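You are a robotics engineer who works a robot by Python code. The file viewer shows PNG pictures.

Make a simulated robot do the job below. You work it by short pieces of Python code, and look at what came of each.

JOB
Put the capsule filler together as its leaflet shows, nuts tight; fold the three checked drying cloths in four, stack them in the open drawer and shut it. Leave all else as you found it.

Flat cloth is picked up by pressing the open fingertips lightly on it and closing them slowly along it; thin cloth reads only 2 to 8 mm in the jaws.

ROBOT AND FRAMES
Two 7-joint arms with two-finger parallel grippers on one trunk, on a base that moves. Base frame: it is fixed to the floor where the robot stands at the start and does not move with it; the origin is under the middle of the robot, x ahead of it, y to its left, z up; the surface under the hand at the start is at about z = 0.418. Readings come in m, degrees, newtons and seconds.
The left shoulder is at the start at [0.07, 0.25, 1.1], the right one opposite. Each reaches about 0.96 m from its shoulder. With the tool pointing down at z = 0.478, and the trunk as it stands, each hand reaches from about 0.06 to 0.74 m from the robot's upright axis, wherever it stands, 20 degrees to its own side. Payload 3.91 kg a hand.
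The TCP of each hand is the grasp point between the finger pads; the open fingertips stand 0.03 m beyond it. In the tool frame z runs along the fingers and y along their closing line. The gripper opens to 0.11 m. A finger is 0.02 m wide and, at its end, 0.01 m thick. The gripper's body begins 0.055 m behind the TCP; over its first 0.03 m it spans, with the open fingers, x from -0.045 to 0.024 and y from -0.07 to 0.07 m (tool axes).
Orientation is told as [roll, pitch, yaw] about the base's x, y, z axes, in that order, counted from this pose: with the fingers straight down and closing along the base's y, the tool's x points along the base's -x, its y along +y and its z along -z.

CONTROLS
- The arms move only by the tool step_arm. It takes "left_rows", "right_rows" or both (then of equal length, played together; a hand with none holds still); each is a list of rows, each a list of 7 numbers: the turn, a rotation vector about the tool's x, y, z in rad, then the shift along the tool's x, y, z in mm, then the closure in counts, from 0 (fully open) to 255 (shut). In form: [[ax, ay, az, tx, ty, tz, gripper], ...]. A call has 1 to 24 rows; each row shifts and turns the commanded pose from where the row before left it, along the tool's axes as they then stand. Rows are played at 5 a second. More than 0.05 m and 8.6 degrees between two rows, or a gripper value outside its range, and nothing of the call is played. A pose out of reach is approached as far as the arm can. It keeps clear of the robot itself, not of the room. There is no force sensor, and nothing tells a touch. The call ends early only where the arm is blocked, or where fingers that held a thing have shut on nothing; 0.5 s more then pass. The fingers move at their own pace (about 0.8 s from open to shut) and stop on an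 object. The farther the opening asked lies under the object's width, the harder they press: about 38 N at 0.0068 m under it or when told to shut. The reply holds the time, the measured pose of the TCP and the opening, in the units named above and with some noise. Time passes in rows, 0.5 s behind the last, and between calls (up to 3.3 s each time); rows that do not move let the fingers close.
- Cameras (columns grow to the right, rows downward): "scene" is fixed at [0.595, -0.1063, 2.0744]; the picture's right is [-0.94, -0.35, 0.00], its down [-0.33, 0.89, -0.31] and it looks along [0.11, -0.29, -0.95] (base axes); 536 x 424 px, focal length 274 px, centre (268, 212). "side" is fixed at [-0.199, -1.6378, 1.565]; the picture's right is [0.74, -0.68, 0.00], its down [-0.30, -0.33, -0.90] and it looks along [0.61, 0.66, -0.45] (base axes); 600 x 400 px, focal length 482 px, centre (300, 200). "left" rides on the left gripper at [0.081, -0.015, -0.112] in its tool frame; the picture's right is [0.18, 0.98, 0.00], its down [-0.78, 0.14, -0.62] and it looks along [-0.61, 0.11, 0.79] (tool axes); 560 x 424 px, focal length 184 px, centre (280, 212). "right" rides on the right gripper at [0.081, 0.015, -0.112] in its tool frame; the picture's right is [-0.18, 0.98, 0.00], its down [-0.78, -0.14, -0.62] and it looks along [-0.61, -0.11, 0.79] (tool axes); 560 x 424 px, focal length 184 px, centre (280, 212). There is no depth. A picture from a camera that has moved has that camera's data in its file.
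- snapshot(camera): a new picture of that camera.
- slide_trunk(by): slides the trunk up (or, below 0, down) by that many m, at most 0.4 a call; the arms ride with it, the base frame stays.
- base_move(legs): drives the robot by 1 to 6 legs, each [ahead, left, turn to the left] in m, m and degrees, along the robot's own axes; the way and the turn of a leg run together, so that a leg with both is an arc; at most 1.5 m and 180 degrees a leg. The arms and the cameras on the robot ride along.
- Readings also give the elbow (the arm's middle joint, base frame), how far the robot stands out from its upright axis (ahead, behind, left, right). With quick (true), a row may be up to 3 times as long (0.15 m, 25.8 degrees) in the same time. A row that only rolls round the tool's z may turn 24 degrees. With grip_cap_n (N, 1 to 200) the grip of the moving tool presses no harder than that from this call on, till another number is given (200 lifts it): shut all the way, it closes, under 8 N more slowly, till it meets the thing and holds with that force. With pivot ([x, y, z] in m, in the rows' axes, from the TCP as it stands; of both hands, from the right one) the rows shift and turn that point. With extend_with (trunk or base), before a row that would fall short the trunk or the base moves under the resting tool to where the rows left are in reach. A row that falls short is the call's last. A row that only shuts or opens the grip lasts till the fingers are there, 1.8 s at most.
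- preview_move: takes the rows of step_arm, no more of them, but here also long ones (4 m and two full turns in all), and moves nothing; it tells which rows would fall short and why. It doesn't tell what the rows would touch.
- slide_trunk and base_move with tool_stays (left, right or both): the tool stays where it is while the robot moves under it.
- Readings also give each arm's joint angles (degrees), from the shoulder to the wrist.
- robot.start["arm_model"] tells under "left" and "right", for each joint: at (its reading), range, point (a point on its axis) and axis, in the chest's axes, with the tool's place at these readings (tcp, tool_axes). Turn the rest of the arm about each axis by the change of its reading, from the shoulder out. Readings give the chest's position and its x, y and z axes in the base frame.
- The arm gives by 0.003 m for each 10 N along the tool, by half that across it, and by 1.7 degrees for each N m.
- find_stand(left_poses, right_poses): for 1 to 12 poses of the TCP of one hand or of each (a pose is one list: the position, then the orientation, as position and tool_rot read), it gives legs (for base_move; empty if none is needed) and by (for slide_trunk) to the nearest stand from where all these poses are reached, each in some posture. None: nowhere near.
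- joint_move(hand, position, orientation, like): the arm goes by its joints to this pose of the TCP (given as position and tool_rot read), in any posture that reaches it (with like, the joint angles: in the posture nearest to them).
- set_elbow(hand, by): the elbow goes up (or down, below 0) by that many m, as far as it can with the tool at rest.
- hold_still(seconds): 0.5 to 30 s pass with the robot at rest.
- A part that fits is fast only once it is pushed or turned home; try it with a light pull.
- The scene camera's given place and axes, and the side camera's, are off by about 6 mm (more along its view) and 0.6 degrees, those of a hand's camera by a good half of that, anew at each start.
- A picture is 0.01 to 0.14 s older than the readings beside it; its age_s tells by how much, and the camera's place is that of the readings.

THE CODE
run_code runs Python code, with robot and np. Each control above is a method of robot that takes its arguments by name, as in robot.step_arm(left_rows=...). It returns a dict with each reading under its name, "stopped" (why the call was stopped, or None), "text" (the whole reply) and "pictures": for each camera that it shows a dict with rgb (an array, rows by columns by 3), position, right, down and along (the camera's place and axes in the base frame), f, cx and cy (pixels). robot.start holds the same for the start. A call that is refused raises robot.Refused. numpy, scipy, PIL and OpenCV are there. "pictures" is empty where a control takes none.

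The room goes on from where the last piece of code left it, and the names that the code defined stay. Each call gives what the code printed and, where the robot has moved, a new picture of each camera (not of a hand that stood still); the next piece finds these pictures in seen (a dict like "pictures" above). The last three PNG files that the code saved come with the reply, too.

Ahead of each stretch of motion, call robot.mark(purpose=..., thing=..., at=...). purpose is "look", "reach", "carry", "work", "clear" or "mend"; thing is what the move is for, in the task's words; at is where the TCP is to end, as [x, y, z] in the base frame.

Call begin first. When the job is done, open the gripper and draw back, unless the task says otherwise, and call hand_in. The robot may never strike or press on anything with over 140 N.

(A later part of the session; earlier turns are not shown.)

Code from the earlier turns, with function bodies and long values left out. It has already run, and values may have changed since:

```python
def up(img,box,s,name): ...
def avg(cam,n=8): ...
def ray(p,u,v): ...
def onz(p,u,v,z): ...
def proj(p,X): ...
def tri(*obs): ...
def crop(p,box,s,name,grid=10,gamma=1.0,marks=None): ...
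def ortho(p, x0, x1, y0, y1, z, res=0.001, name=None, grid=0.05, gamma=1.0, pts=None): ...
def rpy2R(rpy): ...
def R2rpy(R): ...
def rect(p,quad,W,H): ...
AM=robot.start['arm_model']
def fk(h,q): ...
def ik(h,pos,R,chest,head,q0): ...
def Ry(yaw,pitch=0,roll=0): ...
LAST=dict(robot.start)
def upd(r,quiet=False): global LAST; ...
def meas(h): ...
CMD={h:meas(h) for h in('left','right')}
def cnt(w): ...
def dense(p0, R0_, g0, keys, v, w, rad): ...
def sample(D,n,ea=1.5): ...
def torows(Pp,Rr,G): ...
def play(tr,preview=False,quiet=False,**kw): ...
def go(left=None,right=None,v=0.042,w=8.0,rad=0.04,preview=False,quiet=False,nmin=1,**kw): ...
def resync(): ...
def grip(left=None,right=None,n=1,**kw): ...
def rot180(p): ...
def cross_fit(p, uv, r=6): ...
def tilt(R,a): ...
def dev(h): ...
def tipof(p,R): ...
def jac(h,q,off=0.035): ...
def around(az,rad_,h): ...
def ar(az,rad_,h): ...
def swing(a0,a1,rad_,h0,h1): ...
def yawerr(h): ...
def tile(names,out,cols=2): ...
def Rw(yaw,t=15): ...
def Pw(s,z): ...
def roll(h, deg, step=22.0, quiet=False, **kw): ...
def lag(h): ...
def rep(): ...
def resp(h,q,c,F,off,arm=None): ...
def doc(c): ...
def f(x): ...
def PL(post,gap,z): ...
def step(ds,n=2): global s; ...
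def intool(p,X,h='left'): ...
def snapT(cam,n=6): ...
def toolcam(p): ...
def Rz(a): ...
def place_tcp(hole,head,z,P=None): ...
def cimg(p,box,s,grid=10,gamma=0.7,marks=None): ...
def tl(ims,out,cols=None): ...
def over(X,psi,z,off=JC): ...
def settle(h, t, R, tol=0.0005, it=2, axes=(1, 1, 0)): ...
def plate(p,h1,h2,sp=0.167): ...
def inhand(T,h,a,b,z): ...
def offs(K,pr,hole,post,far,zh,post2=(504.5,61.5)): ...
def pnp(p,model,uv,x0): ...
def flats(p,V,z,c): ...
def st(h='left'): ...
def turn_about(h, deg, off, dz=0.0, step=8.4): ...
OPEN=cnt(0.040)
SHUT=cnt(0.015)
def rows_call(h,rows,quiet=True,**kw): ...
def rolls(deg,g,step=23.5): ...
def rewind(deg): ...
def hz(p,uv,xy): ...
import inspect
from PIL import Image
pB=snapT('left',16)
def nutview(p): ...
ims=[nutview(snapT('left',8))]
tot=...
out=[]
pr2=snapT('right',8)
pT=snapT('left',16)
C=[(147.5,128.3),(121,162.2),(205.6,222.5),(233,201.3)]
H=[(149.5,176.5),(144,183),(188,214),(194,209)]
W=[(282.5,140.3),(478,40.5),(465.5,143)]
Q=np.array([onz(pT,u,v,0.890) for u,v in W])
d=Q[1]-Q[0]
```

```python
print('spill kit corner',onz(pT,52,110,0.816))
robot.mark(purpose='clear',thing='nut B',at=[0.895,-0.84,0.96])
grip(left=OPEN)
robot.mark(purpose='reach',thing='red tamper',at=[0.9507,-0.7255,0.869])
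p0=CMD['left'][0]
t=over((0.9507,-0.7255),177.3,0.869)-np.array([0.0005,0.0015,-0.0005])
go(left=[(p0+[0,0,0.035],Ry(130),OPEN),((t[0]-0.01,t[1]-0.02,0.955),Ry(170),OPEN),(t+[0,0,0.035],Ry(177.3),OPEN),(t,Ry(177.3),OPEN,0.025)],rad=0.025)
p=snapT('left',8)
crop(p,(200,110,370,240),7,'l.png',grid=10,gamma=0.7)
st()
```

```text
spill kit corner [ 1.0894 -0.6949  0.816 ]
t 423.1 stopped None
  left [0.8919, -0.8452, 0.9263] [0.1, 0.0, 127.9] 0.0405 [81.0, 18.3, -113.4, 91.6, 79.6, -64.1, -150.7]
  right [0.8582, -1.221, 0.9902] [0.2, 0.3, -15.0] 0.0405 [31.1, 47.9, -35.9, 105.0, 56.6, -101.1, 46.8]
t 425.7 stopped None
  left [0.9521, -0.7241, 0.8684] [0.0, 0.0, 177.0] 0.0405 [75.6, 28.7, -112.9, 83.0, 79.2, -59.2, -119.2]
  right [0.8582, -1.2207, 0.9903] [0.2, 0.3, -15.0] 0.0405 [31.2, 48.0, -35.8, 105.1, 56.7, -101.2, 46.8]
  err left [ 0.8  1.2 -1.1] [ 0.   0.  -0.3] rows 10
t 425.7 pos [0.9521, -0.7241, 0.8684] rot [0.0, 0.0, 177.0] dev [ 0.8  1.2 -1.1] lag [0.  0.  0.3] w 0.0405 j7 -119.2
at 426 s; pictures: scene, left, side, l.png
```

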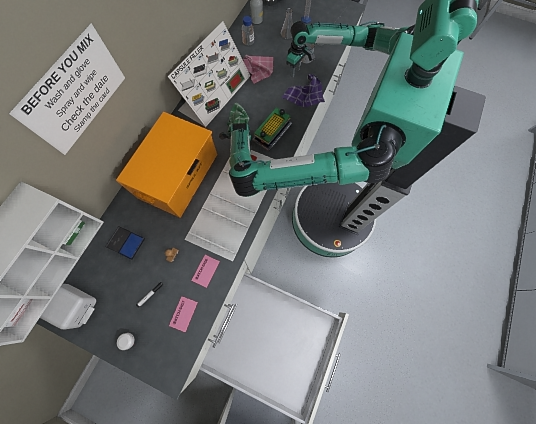

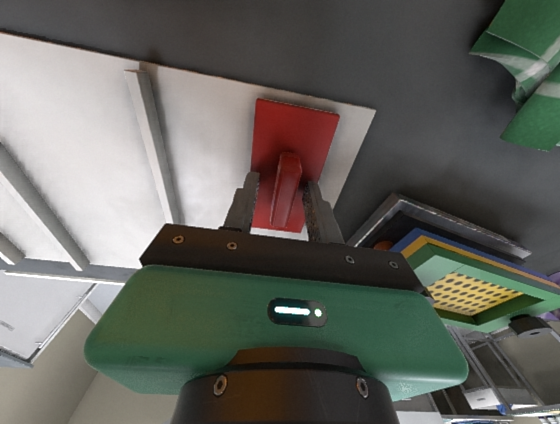

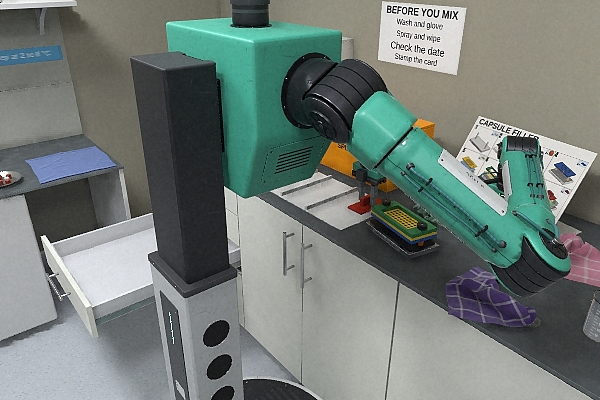

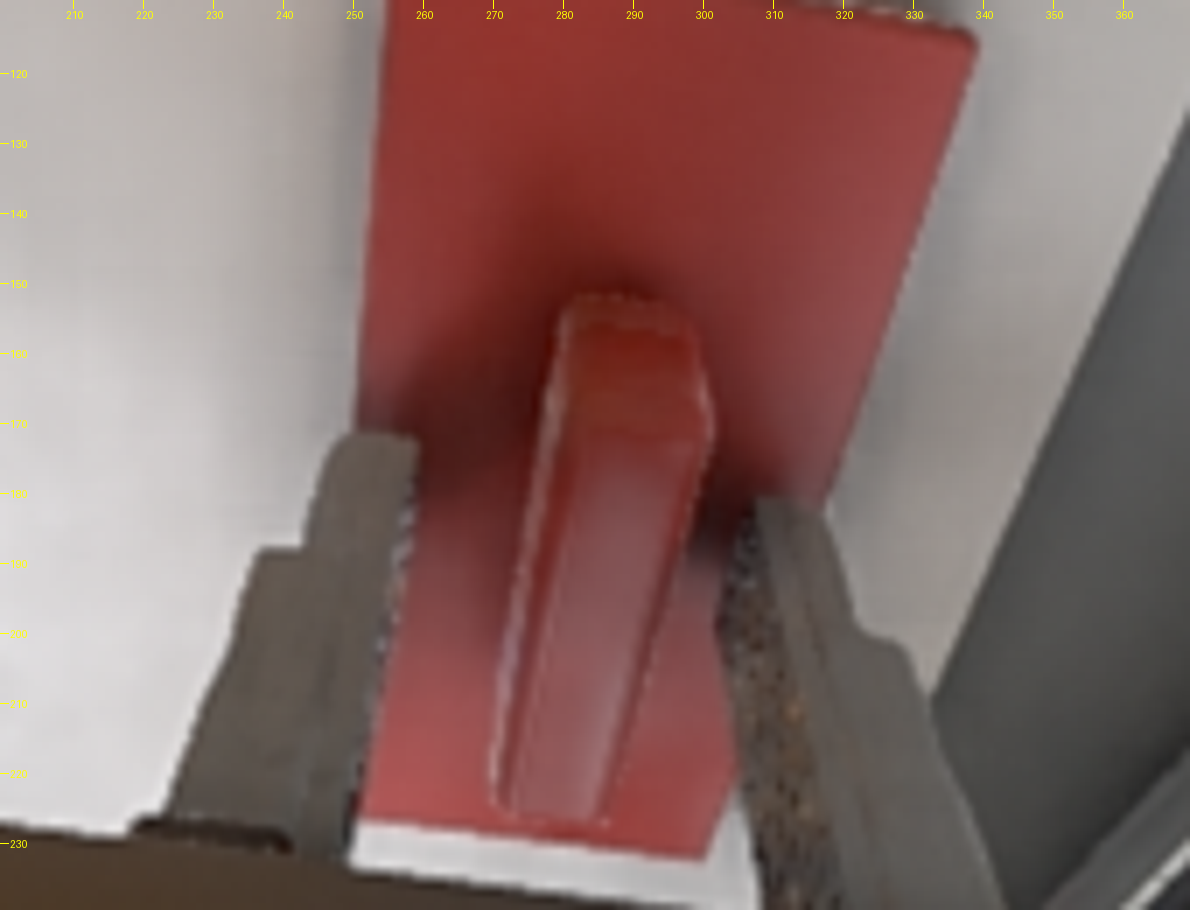

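```python
G=cnt(0.003)
grip(left=G)
print(LAST['left_gripper_width'])
robot.mark(purpose='carry',thing='red tamper',at=[0.870,-0.926,0.926])
p0=CMD['left'][0]
t=np.array([0.870,-0.9257,0.962])-np.array([0.0007,0.0017,-0.0005])
go(left=[(p0+[0,-0.005,0.07],Ry(180),G),((0.925,-0.79,0.985),Ry(205),G),((0.875,-0.915,0.982),Ry(250),G),(t,Ry(254.8),G,0.025)],rad=0.03)
p=snapT('left',12); q=toolcam(p)
crop(p,(200,70,400,240),6.5,'l.png',grid=10,gamma=0.7)
st()
```

```text
t 426.5 stopped None
  left [0.9523, -0.7239, 0.8684] [-0.1, 0.0, 177.0] 0.0153 [75.6, 28.7, -112.9, 83.0, 79.3, -59.3, -119.3]
  right [0.8583, -1.2207, 0.9904] [0.2, 0.3, -15.0] 0.0405 [31.2, 48.0, -35.8, 105.1, 56.7, -101.2, 46.8]
0.0153
t 429.6 stopped None
  left [0.8696, -0.9256, 0.9616] [0.2, -0.2, -105.4] 0.0153 [78.8, 10.6, -105.5, 89.9, 78.2, -72.3, -18.8]
  right [0.8583, -1.221, 0.9903] [0.2, 0.3, -15.0] 0.0405 [31.2, 47.9, -35.9, 105.1, 56.7, -101.3, 46.9]
  err left [ 0.3  1.8 -0.9] [-0.25 -0.14 -0.2 ] rows 13
t 429.6 pos [0.8696, -0.9256, 0.9616] rot [0.2, -0.2, -105.4] dev [ 0.3  1.8 -0.9] lag [-0.2 -0.2  0.2] w 0.0153 j7 -18.8
at 430 s; pictures: scene, left, side, l.png
```

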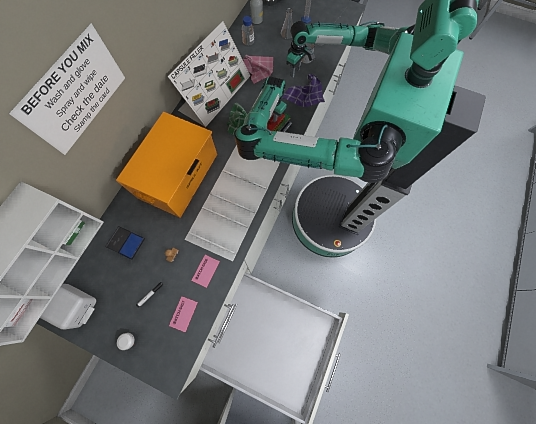

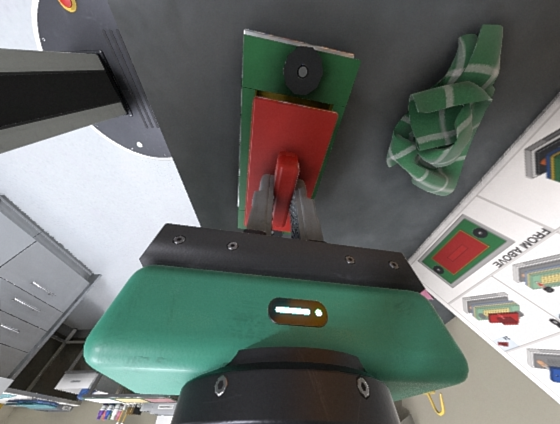

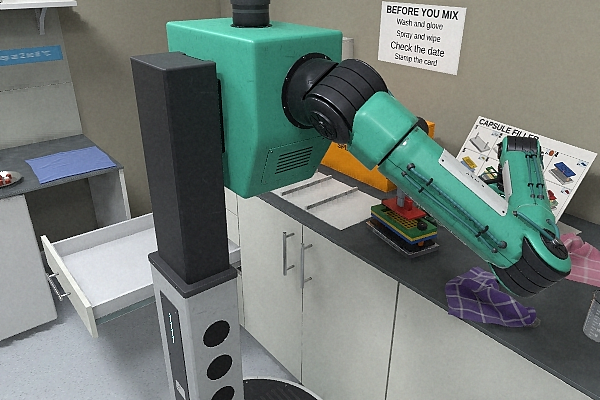

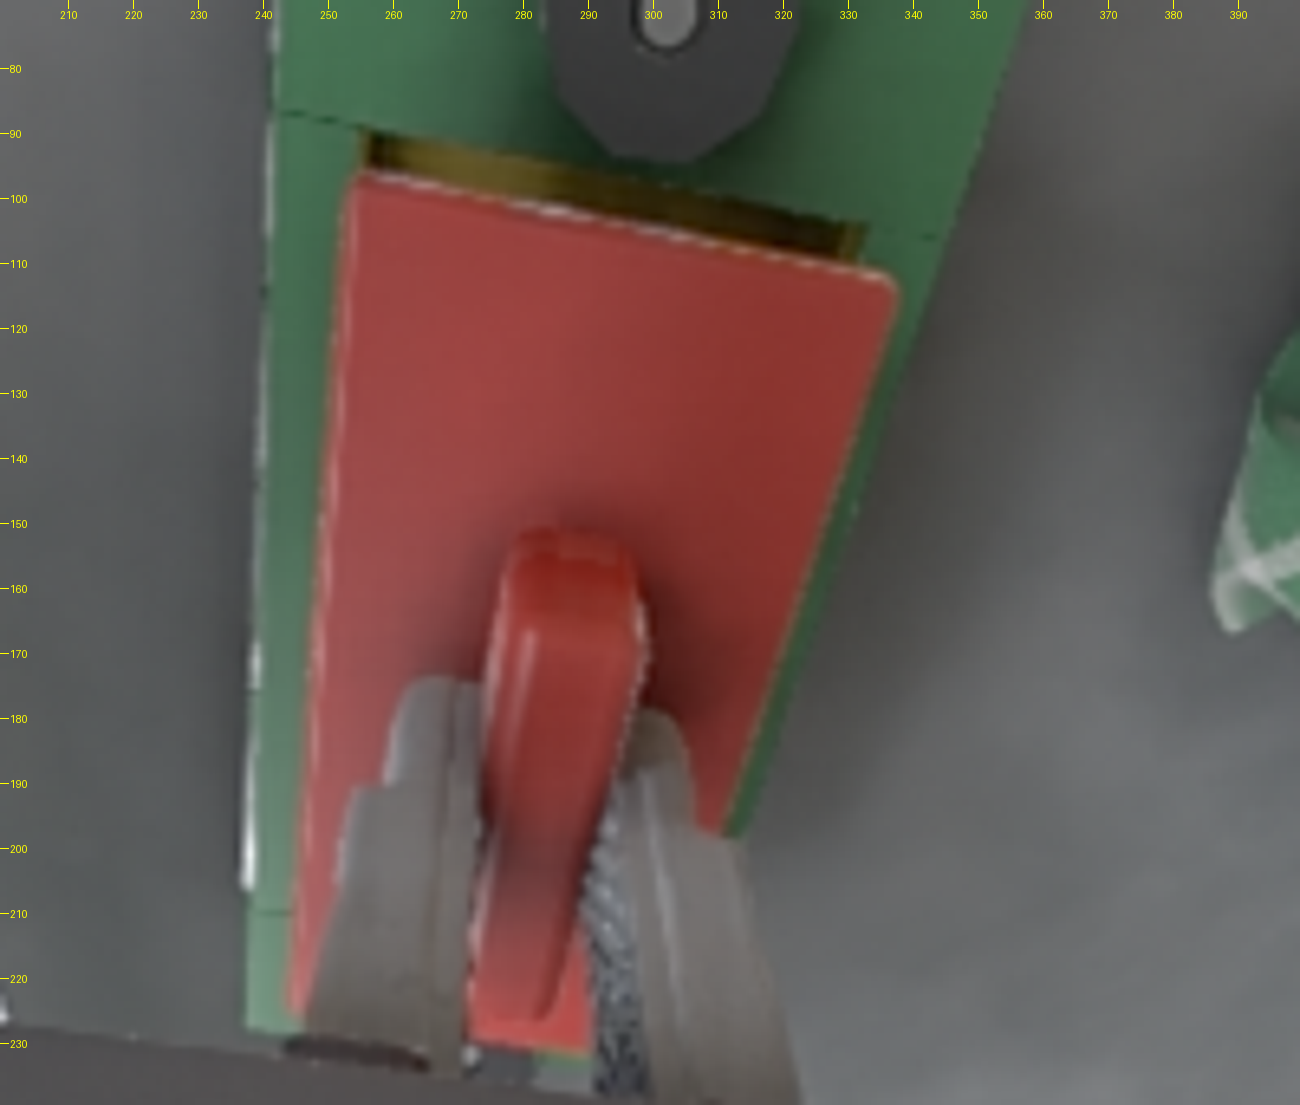

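```python
zt=p['tool'][0][2]; zp=0.826+zt-0.8684
A=onz(p,252.7,96,zp); B=onz(p,338.5,112,zp); Cc=onz(p,243.3,225.5,zp)
print(A,B,Cc,np.linalg.norm(A-B),np.linalg.norm(A-Cc)); d=Cc-A; print('yaw',np.degrees(np.arctan2(d[1],d[0])),'centre',(B+Cc)/2)
W1=onz(p,255.2,89.2,0.89);W2=onz(p,333,104.3,0.89); E1=onz(p,242.3,86.8,0.89);E2=onz(p,237.3,227.5,0.89);E3=onz(p,238,209.8,0.89)
d=E2-E1; print('frame yaw',np.degrees(np.arctan2(d[1],d[0])),np.linalg.norm(W1-W2),np.linalg.norm(E3-E1))
u=d/np.linalg.norm(d); cw=(W1+W2)/2+u*np.linalg.norm(E3-E1)/2
print('window centre',cw,'offset',(cw-(B+Cc)/2)*1000,'near gap',((A+B)/2-(W1+W2)/2)@u*1000)
```

```text
[ 0.8564 -0.8571  0.9192] [ 0.9187 -0.8729  0.9192] [ 0.823  -0.9799  0.9192] 0.06425735449796774 0.12733669172965448
yaw -105.19280438915763 centre [ 0.8708 -0.9264  0.9192]
frame yaw -104.78317897846227 0.06780600008303622 0.1305275126219092
window centre [ 0.8716 -0.9268  0.89  ] offset [  0.7826  -0.3872 -29.2   ] near gap 1.4223383270043237
at 430 s; pictures: none, as the robot has not moved
```

```python
p0=CMD['left'][0].copy()+[0.0008,-0.0004,0]
go(left=[((p0[0],p0[1],0.944),Ry(255.1),G,0.012),((p0[0],p0[1],0.9255),Ry(255.1),G,0.007)],rad=0.002,quiet=True); st()
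p=snapT('left',8)
crop(p,(200,70,400,240),5,'l.png',grid=10,gamma=0.7)
```

```text
t 431.1 pos [0.8709, -0.926, 0.9261] rot [0.1, 0.1, -105.0] dev [0.8 1.8 0.6] lag [-0.1  0.1  0.1] w 0.0153 j7 -19.5
at 431 s; pictures: scene, left, side, l.png
```

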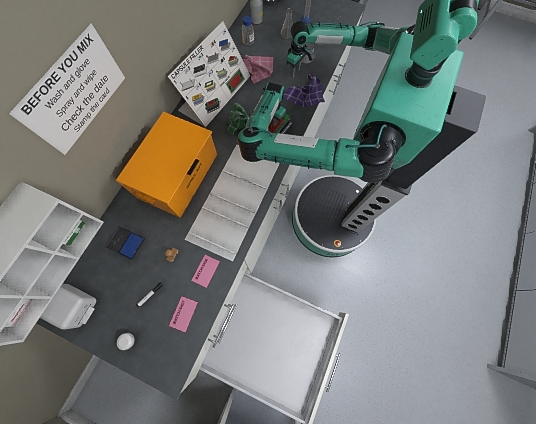

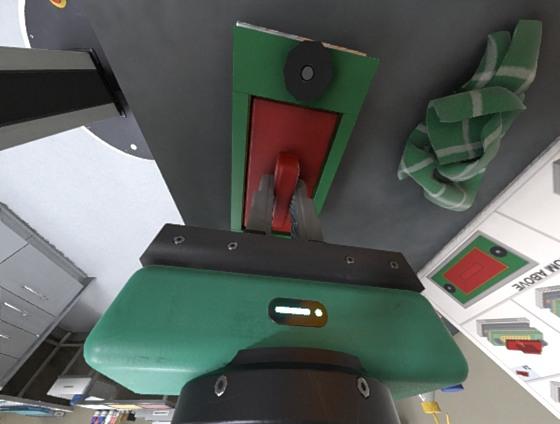

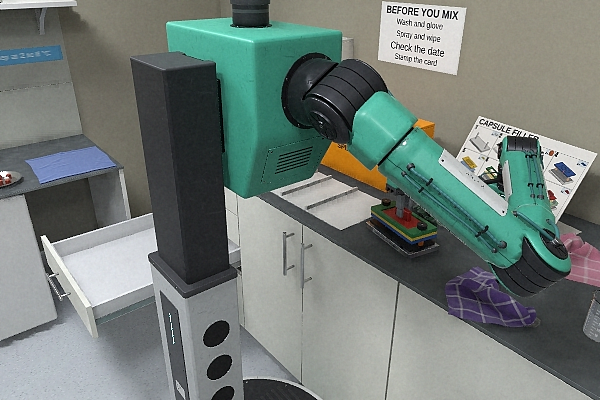

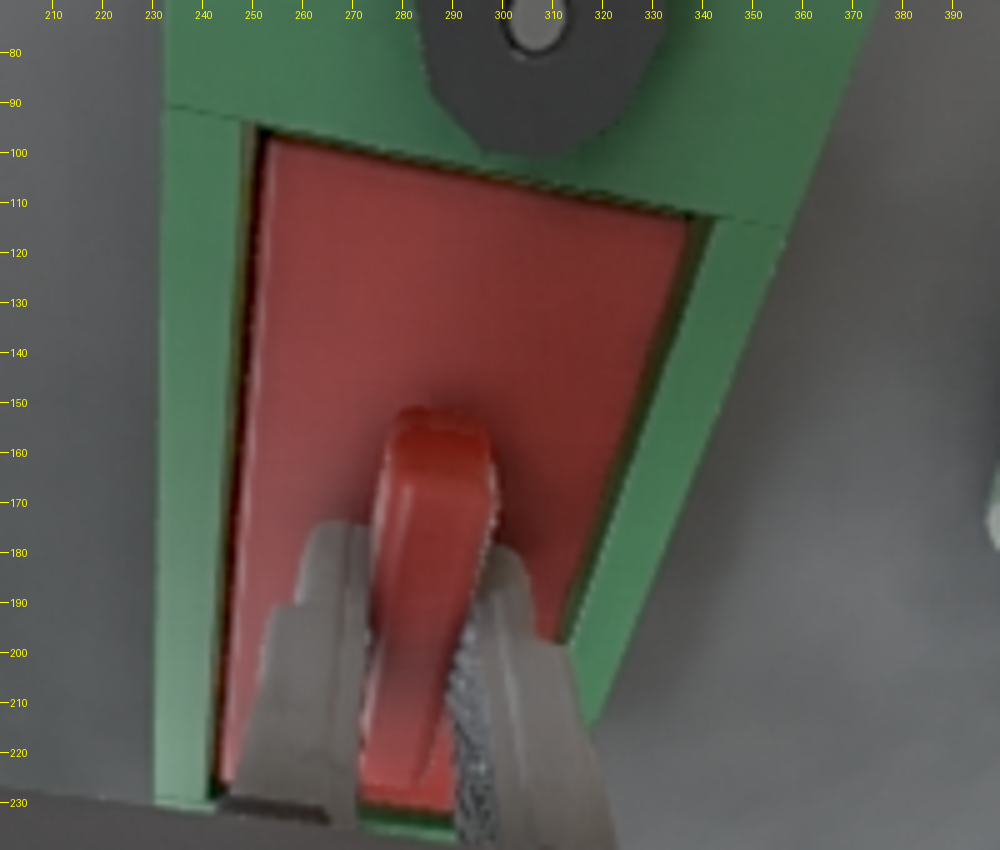

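```python
pr=snapT('right',12); pc=avg('scene',16); ps=avg('side',16); pl=snapT('left',8)
ortho(pr,0.62,1.0,-1.46,-1.06,0.820,res=0.0004,name='r.png',grid=0.05,gamma=0.6)
ortho(pc,0.6,1.35,-1.65,-0.75,0.825,res=0.0009,name='c.png',grid=0.1,gamma=0.6)
crop(ps,(420,210,600,350),7,'s.png',grid=20,gamma=0.7)
```

```text
at 431 s; pictures: r.png, c.png, s.png
```

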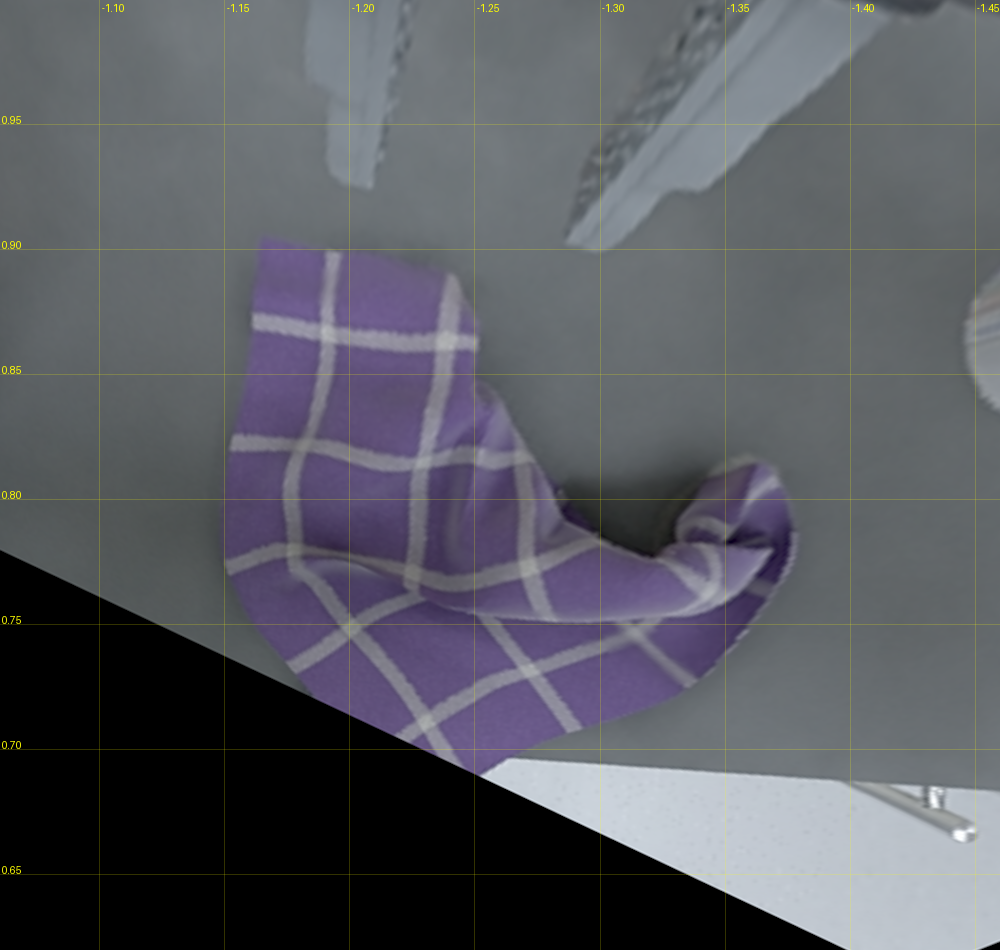

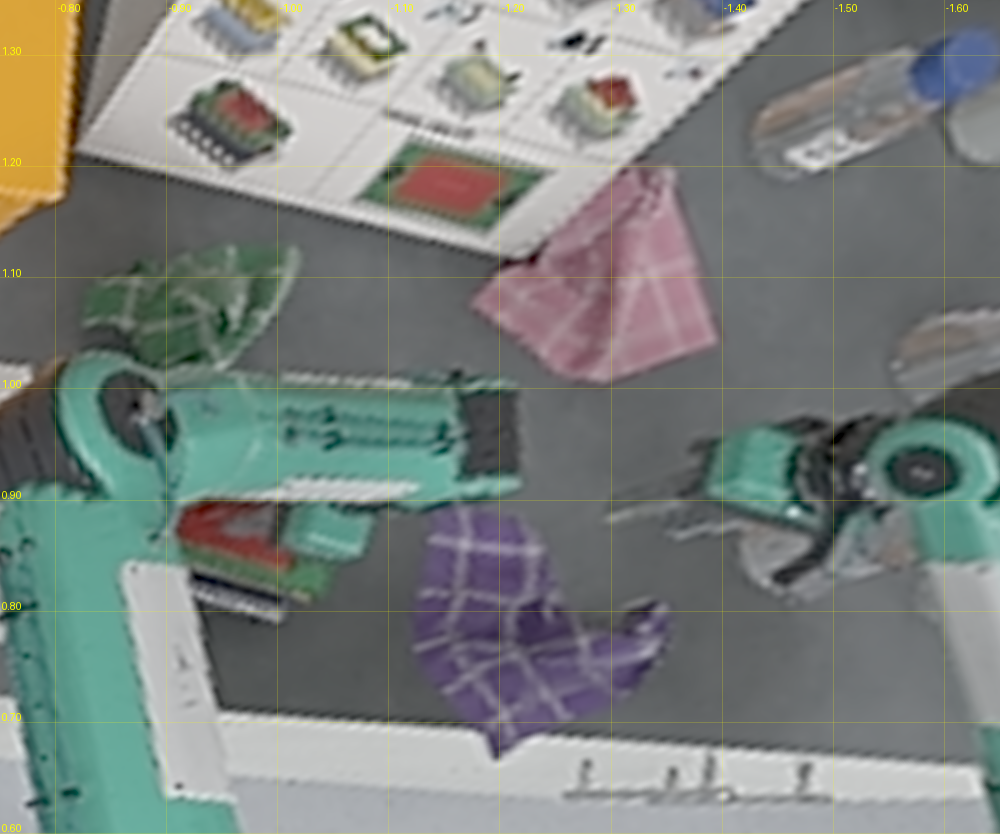

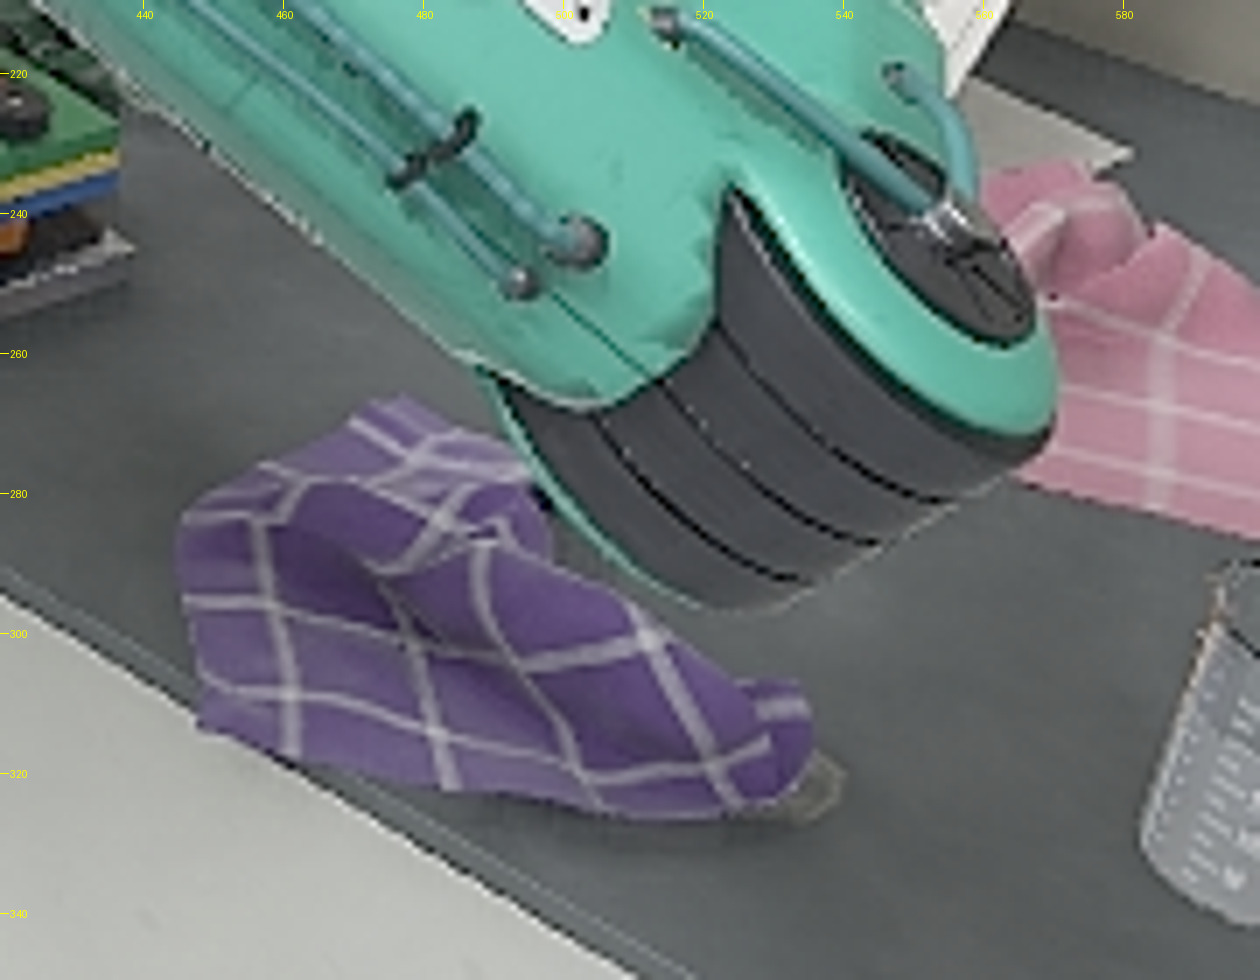

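```python
crop(pr,(0,170,200,400),5,'r.png',grid=20,gamma=0.6)
crop(pc,(220,0,380,110),7,'c.png',grid=10,gamma=0.7)
for k in LAST:
    if k not in('pictures','text'): print(k,LAST[k])
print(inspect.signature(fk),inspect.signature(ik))
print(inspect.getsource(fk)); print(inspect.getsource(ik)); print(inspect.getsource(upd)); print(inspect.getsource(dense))
```

```text
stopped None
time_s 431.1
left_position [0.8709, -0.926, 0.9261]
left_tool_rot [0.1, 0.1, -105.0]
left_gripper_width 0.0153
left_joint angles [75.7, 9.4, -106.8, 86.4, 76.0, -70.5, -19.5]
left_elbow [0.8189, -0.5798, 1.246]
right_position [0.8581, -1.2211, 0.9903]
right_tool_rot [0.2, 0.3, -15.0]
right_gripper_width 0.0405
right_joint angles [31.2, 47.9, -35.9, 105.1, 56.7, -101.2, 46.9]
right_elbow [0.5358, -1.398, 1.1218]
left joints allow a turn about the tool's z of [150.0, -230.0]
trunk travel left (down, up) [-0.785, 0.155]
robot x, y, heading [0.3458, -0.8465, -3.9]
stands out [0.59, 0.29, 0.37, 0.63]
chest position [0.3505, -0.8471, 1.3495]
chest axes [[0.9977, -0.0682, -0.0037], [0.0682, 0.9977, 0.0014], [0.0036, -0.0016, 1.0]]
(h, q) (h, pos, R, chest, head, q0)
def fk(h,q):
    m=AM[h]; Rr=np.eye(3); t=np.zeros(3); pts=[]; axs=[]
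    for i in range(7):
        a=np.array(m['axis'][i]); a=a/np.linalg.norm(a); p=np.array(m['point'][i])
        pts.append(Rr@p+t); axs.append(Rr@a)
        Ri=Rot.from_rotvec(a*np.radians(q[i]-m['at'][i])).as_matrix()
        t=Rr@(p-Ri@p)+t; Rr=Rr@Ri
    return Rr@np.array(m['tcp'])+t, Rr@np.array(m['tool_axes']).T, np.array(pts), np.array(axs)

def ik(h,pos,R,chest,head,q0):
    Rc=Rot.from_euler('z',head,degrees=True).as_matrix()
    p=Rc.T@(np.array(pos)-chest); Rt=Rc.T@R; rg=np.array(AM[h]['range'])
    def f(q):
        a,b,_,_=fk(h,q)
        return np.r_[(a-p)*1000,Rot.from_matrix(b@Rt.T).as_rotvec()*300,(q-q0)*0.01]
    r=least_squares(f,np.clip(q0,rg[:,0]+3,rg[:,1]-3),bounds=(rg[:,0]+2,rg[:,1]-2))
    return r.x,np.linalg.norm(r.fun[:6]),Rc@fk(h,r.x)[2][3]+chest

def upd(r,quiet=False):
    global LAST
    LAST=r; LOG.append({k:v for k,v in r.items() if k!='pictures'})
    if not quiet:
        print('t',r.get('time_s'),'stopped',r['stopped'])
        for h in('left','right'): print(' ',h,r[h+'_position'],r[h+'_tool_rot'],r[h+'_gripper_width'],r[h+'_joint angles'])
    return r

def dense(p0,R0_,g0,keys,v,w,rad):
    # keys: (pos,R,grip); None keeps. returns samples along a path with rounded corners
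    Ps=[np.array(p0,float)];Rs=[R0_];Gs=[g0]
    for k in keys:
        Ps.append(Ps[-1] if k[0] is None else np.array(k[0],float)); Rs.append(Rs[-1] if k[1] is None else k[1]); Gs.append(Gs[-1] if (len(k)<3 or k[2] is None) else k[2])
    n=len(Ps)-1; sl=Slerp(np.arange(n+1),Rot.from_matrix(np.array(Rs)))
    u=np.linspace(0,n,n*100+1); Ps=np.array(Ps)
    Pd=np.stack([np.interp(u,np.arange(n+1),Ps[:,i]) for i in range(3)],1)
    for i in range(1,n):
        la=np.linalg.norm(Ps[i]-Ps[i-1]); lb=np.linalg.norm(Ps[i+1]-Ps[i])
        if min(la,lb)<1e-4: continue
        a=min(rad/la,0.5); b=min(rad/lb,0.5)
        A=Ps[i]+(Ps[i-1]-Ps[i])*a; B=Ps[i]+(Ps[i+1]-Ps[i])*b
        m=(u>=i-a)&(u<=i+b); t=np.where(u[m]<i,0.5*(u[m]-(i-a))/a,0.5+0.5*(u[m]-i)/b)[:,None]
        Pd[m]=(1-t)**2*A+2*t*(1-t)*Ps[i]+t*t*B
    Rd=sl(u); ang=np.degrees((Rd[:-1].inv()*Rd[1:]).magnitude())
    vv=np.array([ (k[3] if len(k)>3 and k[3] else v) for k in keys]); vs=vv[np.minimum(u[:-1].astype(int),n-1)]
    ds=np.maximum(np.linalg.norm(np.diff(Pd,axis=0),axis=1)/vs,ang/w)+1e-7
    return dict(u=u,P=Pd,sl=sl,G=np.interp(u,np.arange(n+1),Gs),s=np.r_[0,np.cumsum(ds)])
at 431 s; pictures: r.png, c.png
```

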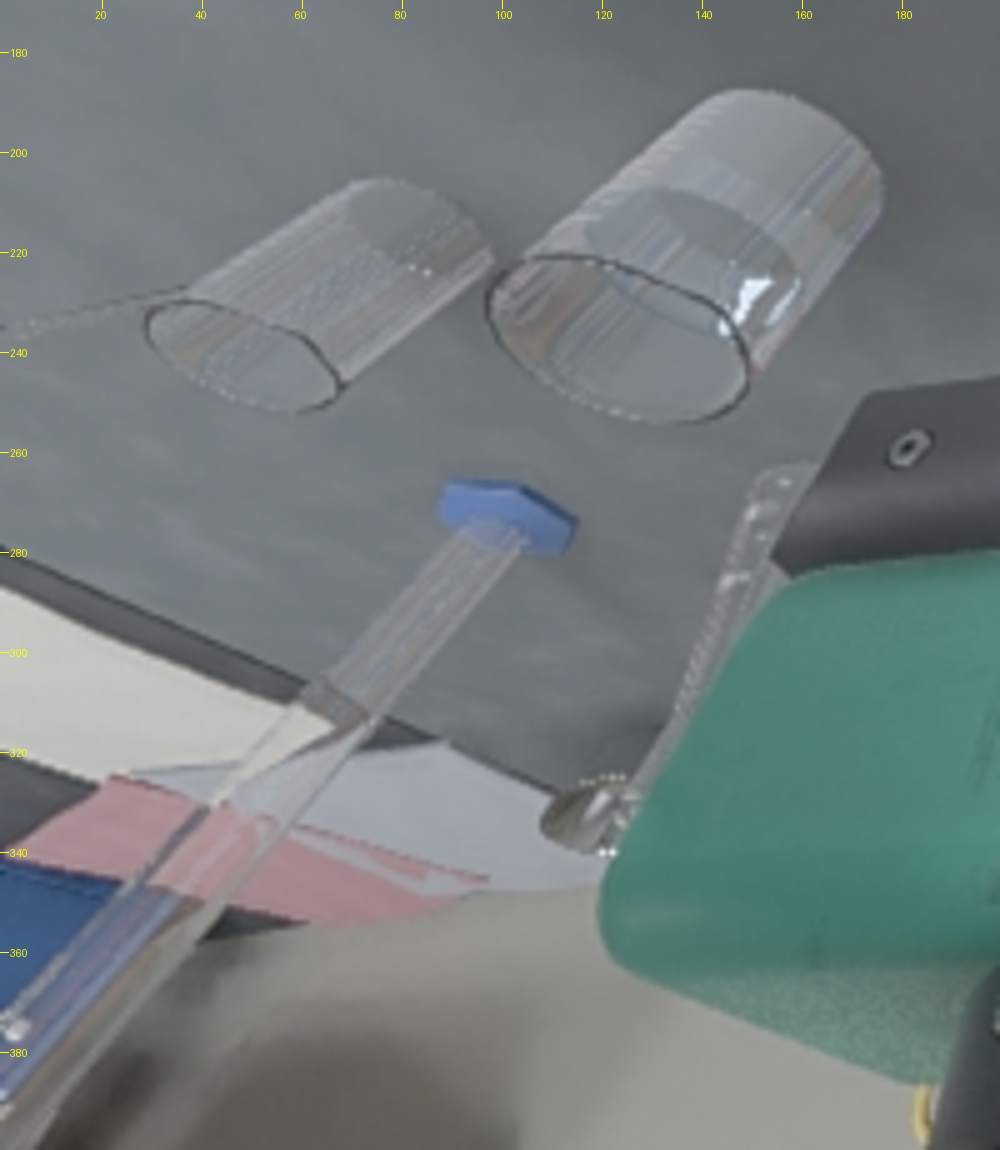

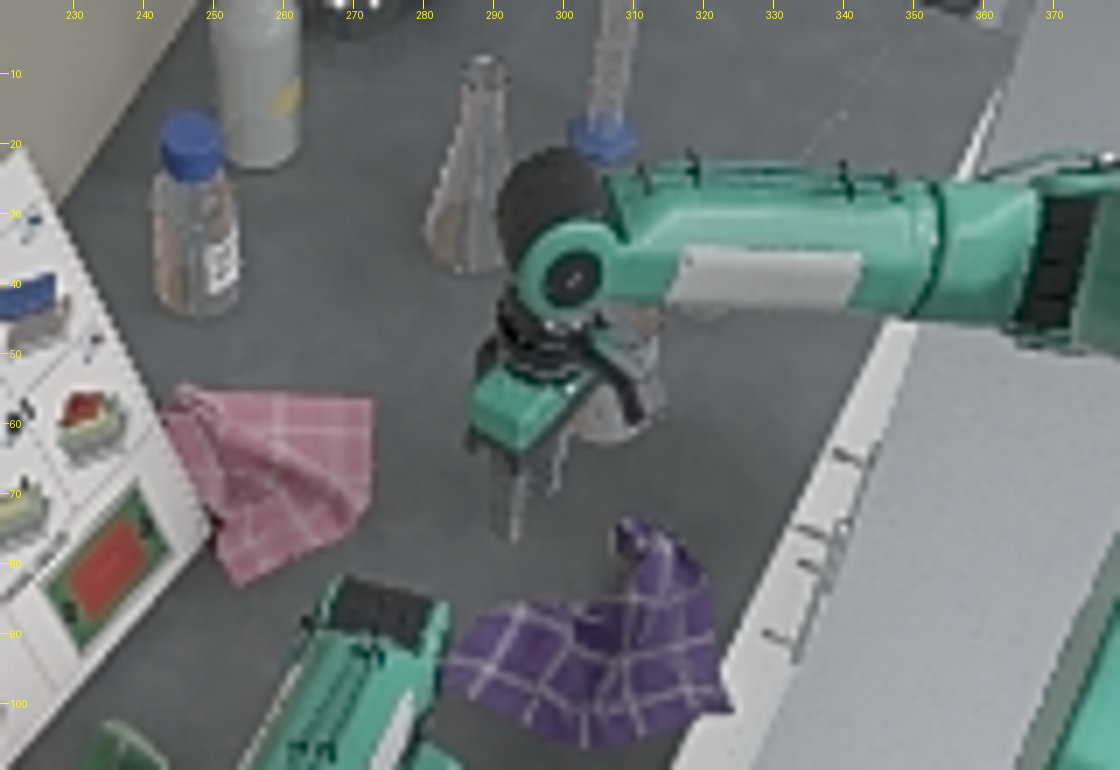

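```python
print('beaker1',onz(pr,157,203,0.816),'beaker2',onz(pr,83,216,0.816),'cyl',onz(pr,101,273,0.82),'flask',onz(pc,286,33,0.816),'bottle',onz(pc,247,41,0.816))
print(AM['left']['range'],AM['right']['range'])
for h in('left','right'):
    print(h,fk(h,LAST[h+'_joint angles'])[2].round(3).tolist())
def chk(h,poses,base,head,cz):
    q0=np.array(LAST[h+'_joint angles']); ch=np.array([base[0],base[1],cz])+Rz(head)@np.array([0.005,0,0])
    for pos,R in poses:
        q,e,el=ik(h,pos,R,ch,head,q0); q0=q
        print(' ',h,np.round(pos,2),'err %.1f'%e,q.round(0),'elbow',el.round(2))
PL=[((0.89,-1.175,0.85),Ry(-175)),((0.68,-1.12,1.13),Ry(-94)),((0.96,-1.14,0.90),Ry(-94)),((0.74,-1.12,0.87),Ry(-94)),((1.08,-0.93,0.86),Ry(-94))]
PR=[((0.715,-1.245,0.85),Ry(0)),((0.665,-1.35,1.13),Ry(86)),((0.945,-1.37,0.90),Ry(86)),((0.725,-1.35,0.87),Ry(86)),((1.05,-1.40,0.86),Ry(40))]
for cz in(1.35,1.27):
    print(cz); chk('left',PL,(0.34,-1.16),-4,cz); chk('right',PR,(0.34,-1.16),-4,cz)
```

```text
beaker1 [ 0.8644 -1.4831  0.816 ] beaker2 [ 0.8242 -1.6423  0.816 ] cyl [ 0.963  -1.7881  0.82  ] flask [ 1.0324 -1.6076  0.816 ] bottle [ 1.2328 -1.4646  0.816 ]
[[-66.0, 170.0], [-23.0, 147.0], [-147.0, 147.0], [2.0, 144.0], [-164.0, 164.0], [-115.0, 115.0], [-172.0, 172.0]] [[-66.0, 170.0], [-23.0, 147.0], [-147.0, 147.0], [2.0, 144.0], [-164.0, 164.0], [-115.0, 115.0], [-172.0, 172.0]]
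left [[0.066, 0.174, 0.001], [0.066, 0.249, 0.001], [0.181, 0.269, -0.028], [0.451, 0.296, -0.102], [0.486, 0.19, -0.146], [0.522, -0.045, -0.229], [0.522, -0.045, -0.284]]
right [[0.066, -0.175, 0.0], [0.066, -0.251, 0.0], [0.108, -0.34, -0.068], [0.224, -0.54, -0.228], [0.33, -0.484, -0.215], [0.53, -0.34, -0.165], [0.53, -0.34, -0.22]]
1.35
  left [ 0.89 -1.18  0.85] err 0.0 [  73.   13. -115.   81.   77.  -59.  -96.] elbow [ 0.81 -0.87  1.23]
  left [ 0.68 -1.12  1.13] err 0.0 [  98.   27. -104.  136.   88.  -78.   19.] elbow [ 0.8  -0.78  1.4 ]
  left [ 0.96 -1.14  0.9 ] err 0.0 [  77.   17. -111.   76.   84.  -63.  -27.] elbow [ 0.81 -0.85  1.26]
  left [ 0.74 -1.12  0.87] err 0.0 [  70.   25. -115.  111.   58.  -67.    6.] elbow [ 0.78 -0.79  1.21]
  left [ 1.08 -0.93  0.86] err 0.0 [ 68.  26. -97.  49.  85. -65. -65.] elbow [ 0.78 -0.78  1.21]
  right [ 0.72 -1.25  0.85] err 0.0 [ 21.  23. -62. 109.  29. -99.  61.] elbow [ 0.53 -1.56  1.  ]
  right [ 0.66 -1.35  1.13] err 7.6 [  54.   42.  -59.  142.   78. -113.    0.] elbow [ 0.63 -1.69  1.18]
  right [ 0.94 -1.37  0.9 ] err 0.0 [ 53.  29. -72.  81.  59. -84. -42.] elbow [ 0.67 -1.61  1.14]
  right [ 0.72 -1.35  0.87] err 0.0 [ 38.  42. -77. 115.  46. -85. -19.] elbow [ 0.57 -1.68  1.11]
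  right [ 1.05 -1.4   0.86] err 0.0 [ 56.  16. -64.  47.  56. -78. -17.] elbow [ 0.71 -1.53  1.14]
1.27
  left [ 0.89 -1.18  0.85] err 0.0 [  80.   17. -111.   89.   80.  -66.  -94.] elbow [ 0.82 -0.85  1.19]
  left [ 0.68 -1.12  1.13] err 0.0 [ 115.   27. -104.  136.  105.  -73.   14.] elbow [ 0.77 -0.78  1.42]
  left [ 0.96 -1.14  0.9 ] err 0.0 [  89.   18. -117.   83.   93.  -63.  -25.] elbow [ 0.82 -0.84  1.26]
  left [ 0.74 -1.12  0.87] err 0.0 [  84.   24. -120.  119.   68.  -65.   11.] elbow [ 0.81 -0.79  1.22]
  left [ 1.08 -0.93  0.86] err 0.0 [  78.   30. -105.   60.   92.  -67.  -60.] elbow [ 0.79 -0.76  1.2 ]
  right [ 0.72 -1.25  0.85] err 0.0 [  25.   22.  -60.  118.   35. -109.   65.] elbow [ 0.56 -1.56  0.93]
  right [ 0.66 -1.35  1.13] err 5.4 [  70.   42.  -58.  142.   96. -113.    7.] elbow [ 0.67 -1.69  1.18]
  right [ 0.94 -1.37  0.9 ] err 0.0 [ 63.  33. -77.  88.  67. -87. -37.] elbow [ 0.69 -1.64  1.12]
  right [ 0.72 -1.35  0.87] err 0.0 [ 50.  45. -82. 124.  55. -88. -13.] elbow [ 0.6  -1.7   1.08]
  right [ 1.05 -1.4   0.86] err 0.0 [ 62.  21. -70.  58.  64. -84. -10.] elbow [ 0.72 -1.57  1.1 ]
at 431 s; pictures: none, as the robot has not moved
```

```python
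robot.mark(purpose='clear',thing='red tamper',at=[0.885,-0.90,0.99])
OP=cnt(0.042)
grip(left=OP)
p0=CMD['left'][0]
robot.mark(purpose='reach',thing='purple checked cloth',at=[0.879,-1.186,0.852])
go(left=[((p0[0],p0[1],0.975),Ry(-106),OP),((0.897,-0.888,0.985),Ry(-140),OP)],right=[((0.712,-1.238,0.94),Ry(-10),OP)],rad=0.015)
pF=snapT('left',8)
r=upd(robot.base_move(legs=[[0.0,-0.30,0]],tool_stays='right')); resync()
print(r['robot x, y, heading'],r['right_elbow'],r['left_elbow'])
pl=snapT('left',8); pr=snapT('right',8)
ortho(pl,0.80,0.96,-1.28,-1.12,0.820,res=0.00025,name='a.png',grid=0.02,gamma=0.6)
ortho(pr,0.63,0.79,-1.32,-1.16,0.820,res=0.00025,name='b.png',grid=0.02,gamma=0.6)
tl([Image.open('a.png'),Image.open('b.png')],'l.png')
crop(pF,(100,0,500,240),3,'f.png',grid=0,gamma=0.7)
```

```text
t 432.0 stopped None
  left [0.8703, -0.9256, 0.9249] [0.1, -0.1, -105.0] 0.0423 [76.2, 9.3, -107.7, 86.5, 76.5, -69.6, -19.3]
  right [0.8582, -1.2209, 0.9903] [0.2, 0.3, -15.0] 0.0405 [31.2, 47.9, -35.9, 105.1, 56.7, -101.2, 46.9]
t 434.1 stopped None
  left [0.8975, -0.8862, 0.9843] [-0.1, -0.2, -140.0] 0.0423 [82.4, 15.4, -106.1, 90.9, 82.1, -72.0, -58.3]
  right [0.71, -1.2384, 0.94] [0.1, 0.0, -9.8] 0.0405 [7.0, 64.9, -32.1, 123.4, 55.8, -85.1, 49.5]
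  err left [ 0.5  1.8 -0.7] [-0.05  0.22 -0.  ] rows 7
  err right [-2.  -0.4  0. ] [ 0.1  -0.02  0.2 ] rows 7
t 440.5 stopped None
  left [0.8771, -1.1867, 0.9845] [-0.1, -0.3, -139.9] 0.0423 [82.4, 15.4, -106.1, 91.0, 82.1, -72.1, -58.2]
  right [0.7098, -1.2407, 0.9408] [0.1, 0.0, -10.1] 0.0405 [23.6, 21.4, -54.9, 119.3, 34.0, -112.1, 71.9]
[0.3237, -1.1472, -3.9] [0.5309, -1.543, 1.007] [0.803, -0.8411, 1.293]
at 440 s; pictures: scene, right, left, side, b.png, l.png, f.png
```

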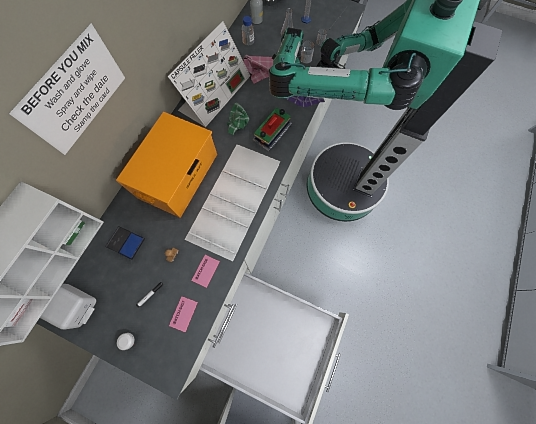

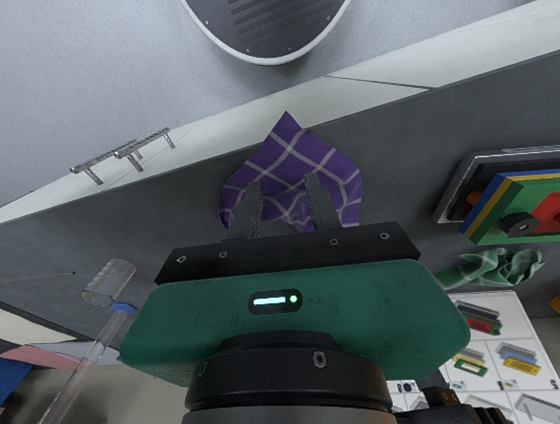

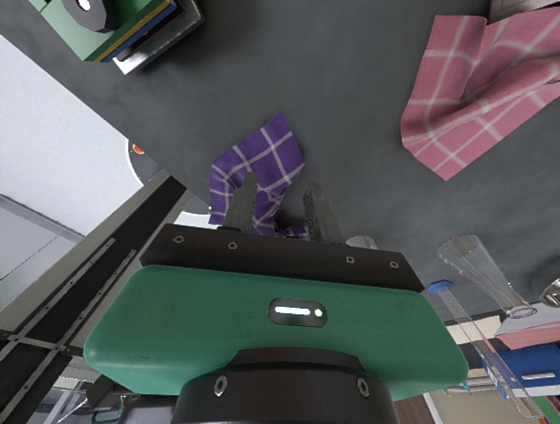

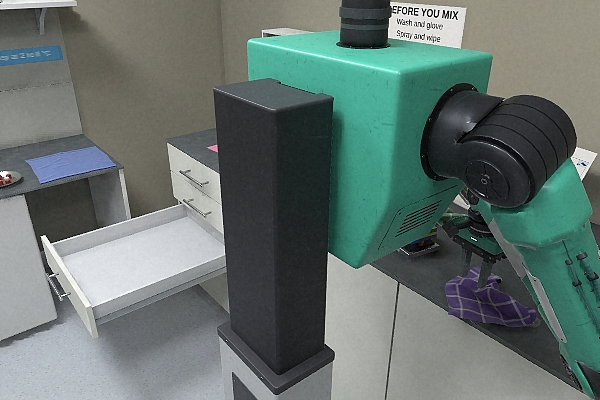

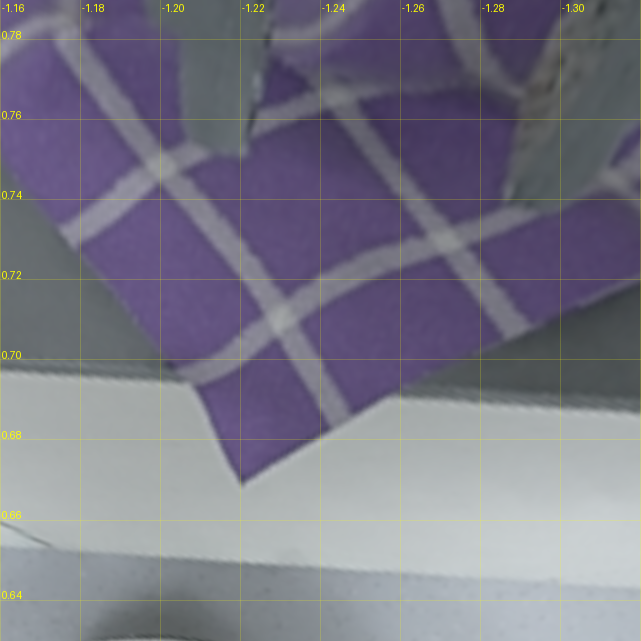

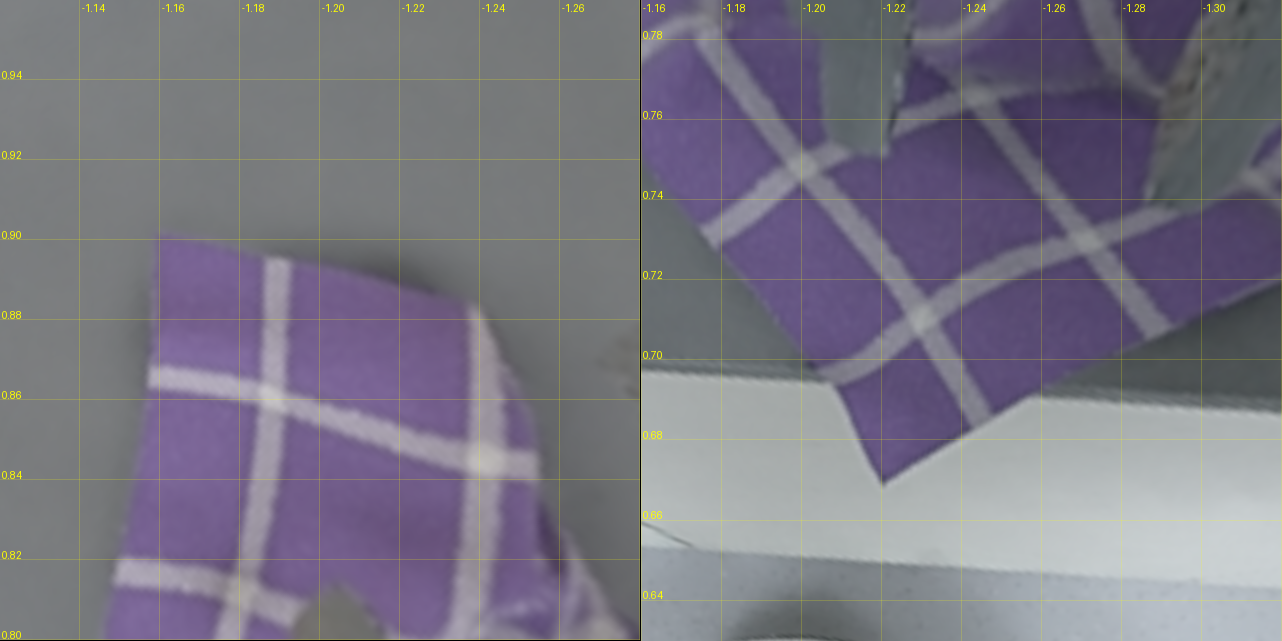

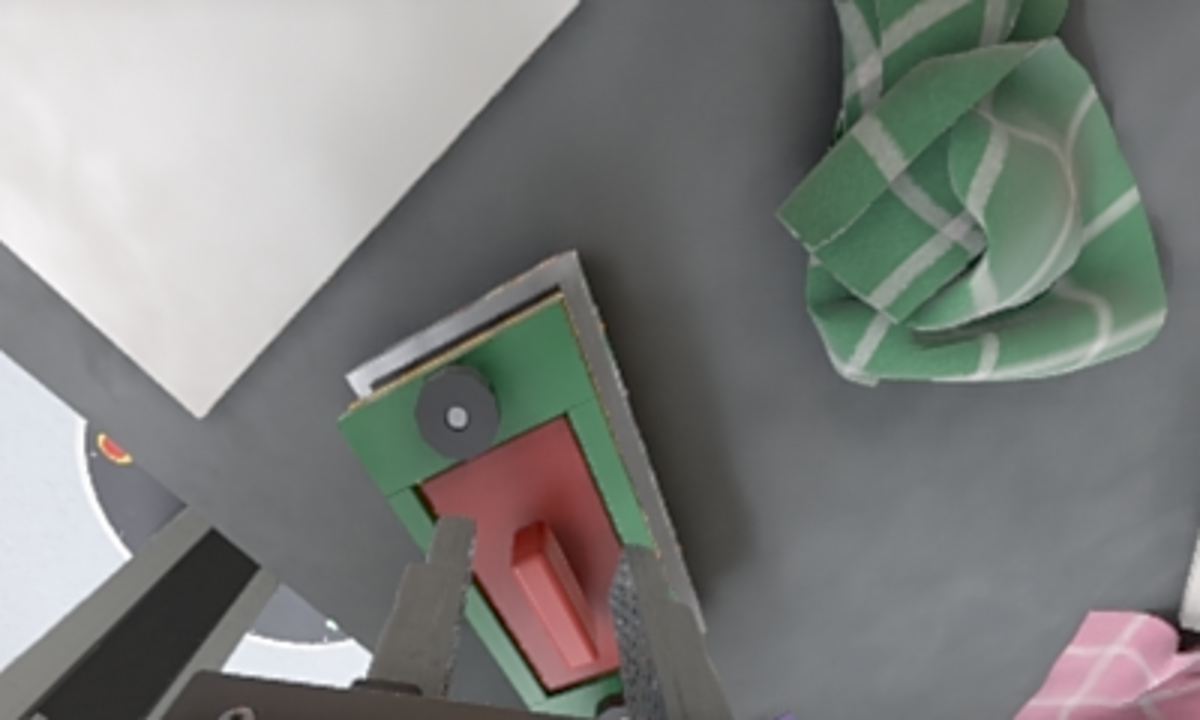

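```python
robot.mark(purpose='reach',thing='purple checked cloth',at=[0.874,-1.184,0.850])
tL=np.array([0.874,-1.184,0.850]); tR=np.array([0.708,-1.231,0.8525])
go(left=[(tL+[0,0,0.02],Ry(-141),OP),(tL,Ry(-141),OP,0.012)],right=[(tR+[0,0,0.02],Ry(-8),OP),(tR,Ry(-8),OP,0.012)],rad=0.005)
pl=snapT('left',4); pr=snapT('right',4)
tl([cimg(pl,(200,100,360,240),4,grid=0,gamma=0.6),cimg(pr,(200,100,360,240),4,grid=0,gamma=0.6)],'l.png')
```

```text
t 442.2 stopped None
  left [0.8741, -1.1841, 0.8508] [-0.1, 0.2, -140.7] 0.0423 [71.0, 11.5, -110.8, 79.1, 74.2, -63.4, -61.8]
  right [0.7075, -1.2307, 0.8535] [-0.1, 0.0, -8.1] 0.0405 [22.6, 22.8, -62.6, 109.5, 30.6, -98.7, 69.9]
  err left [ 0.1 -0.1  0.8] [ 0.2  -0.09  0.3 ] rows 6
  err right [-0.5  0.3  1. ] [-0.1   0.01 -0.1 ] rows 6
at 442 s; pictures: scene, right, left, side, l.png
```

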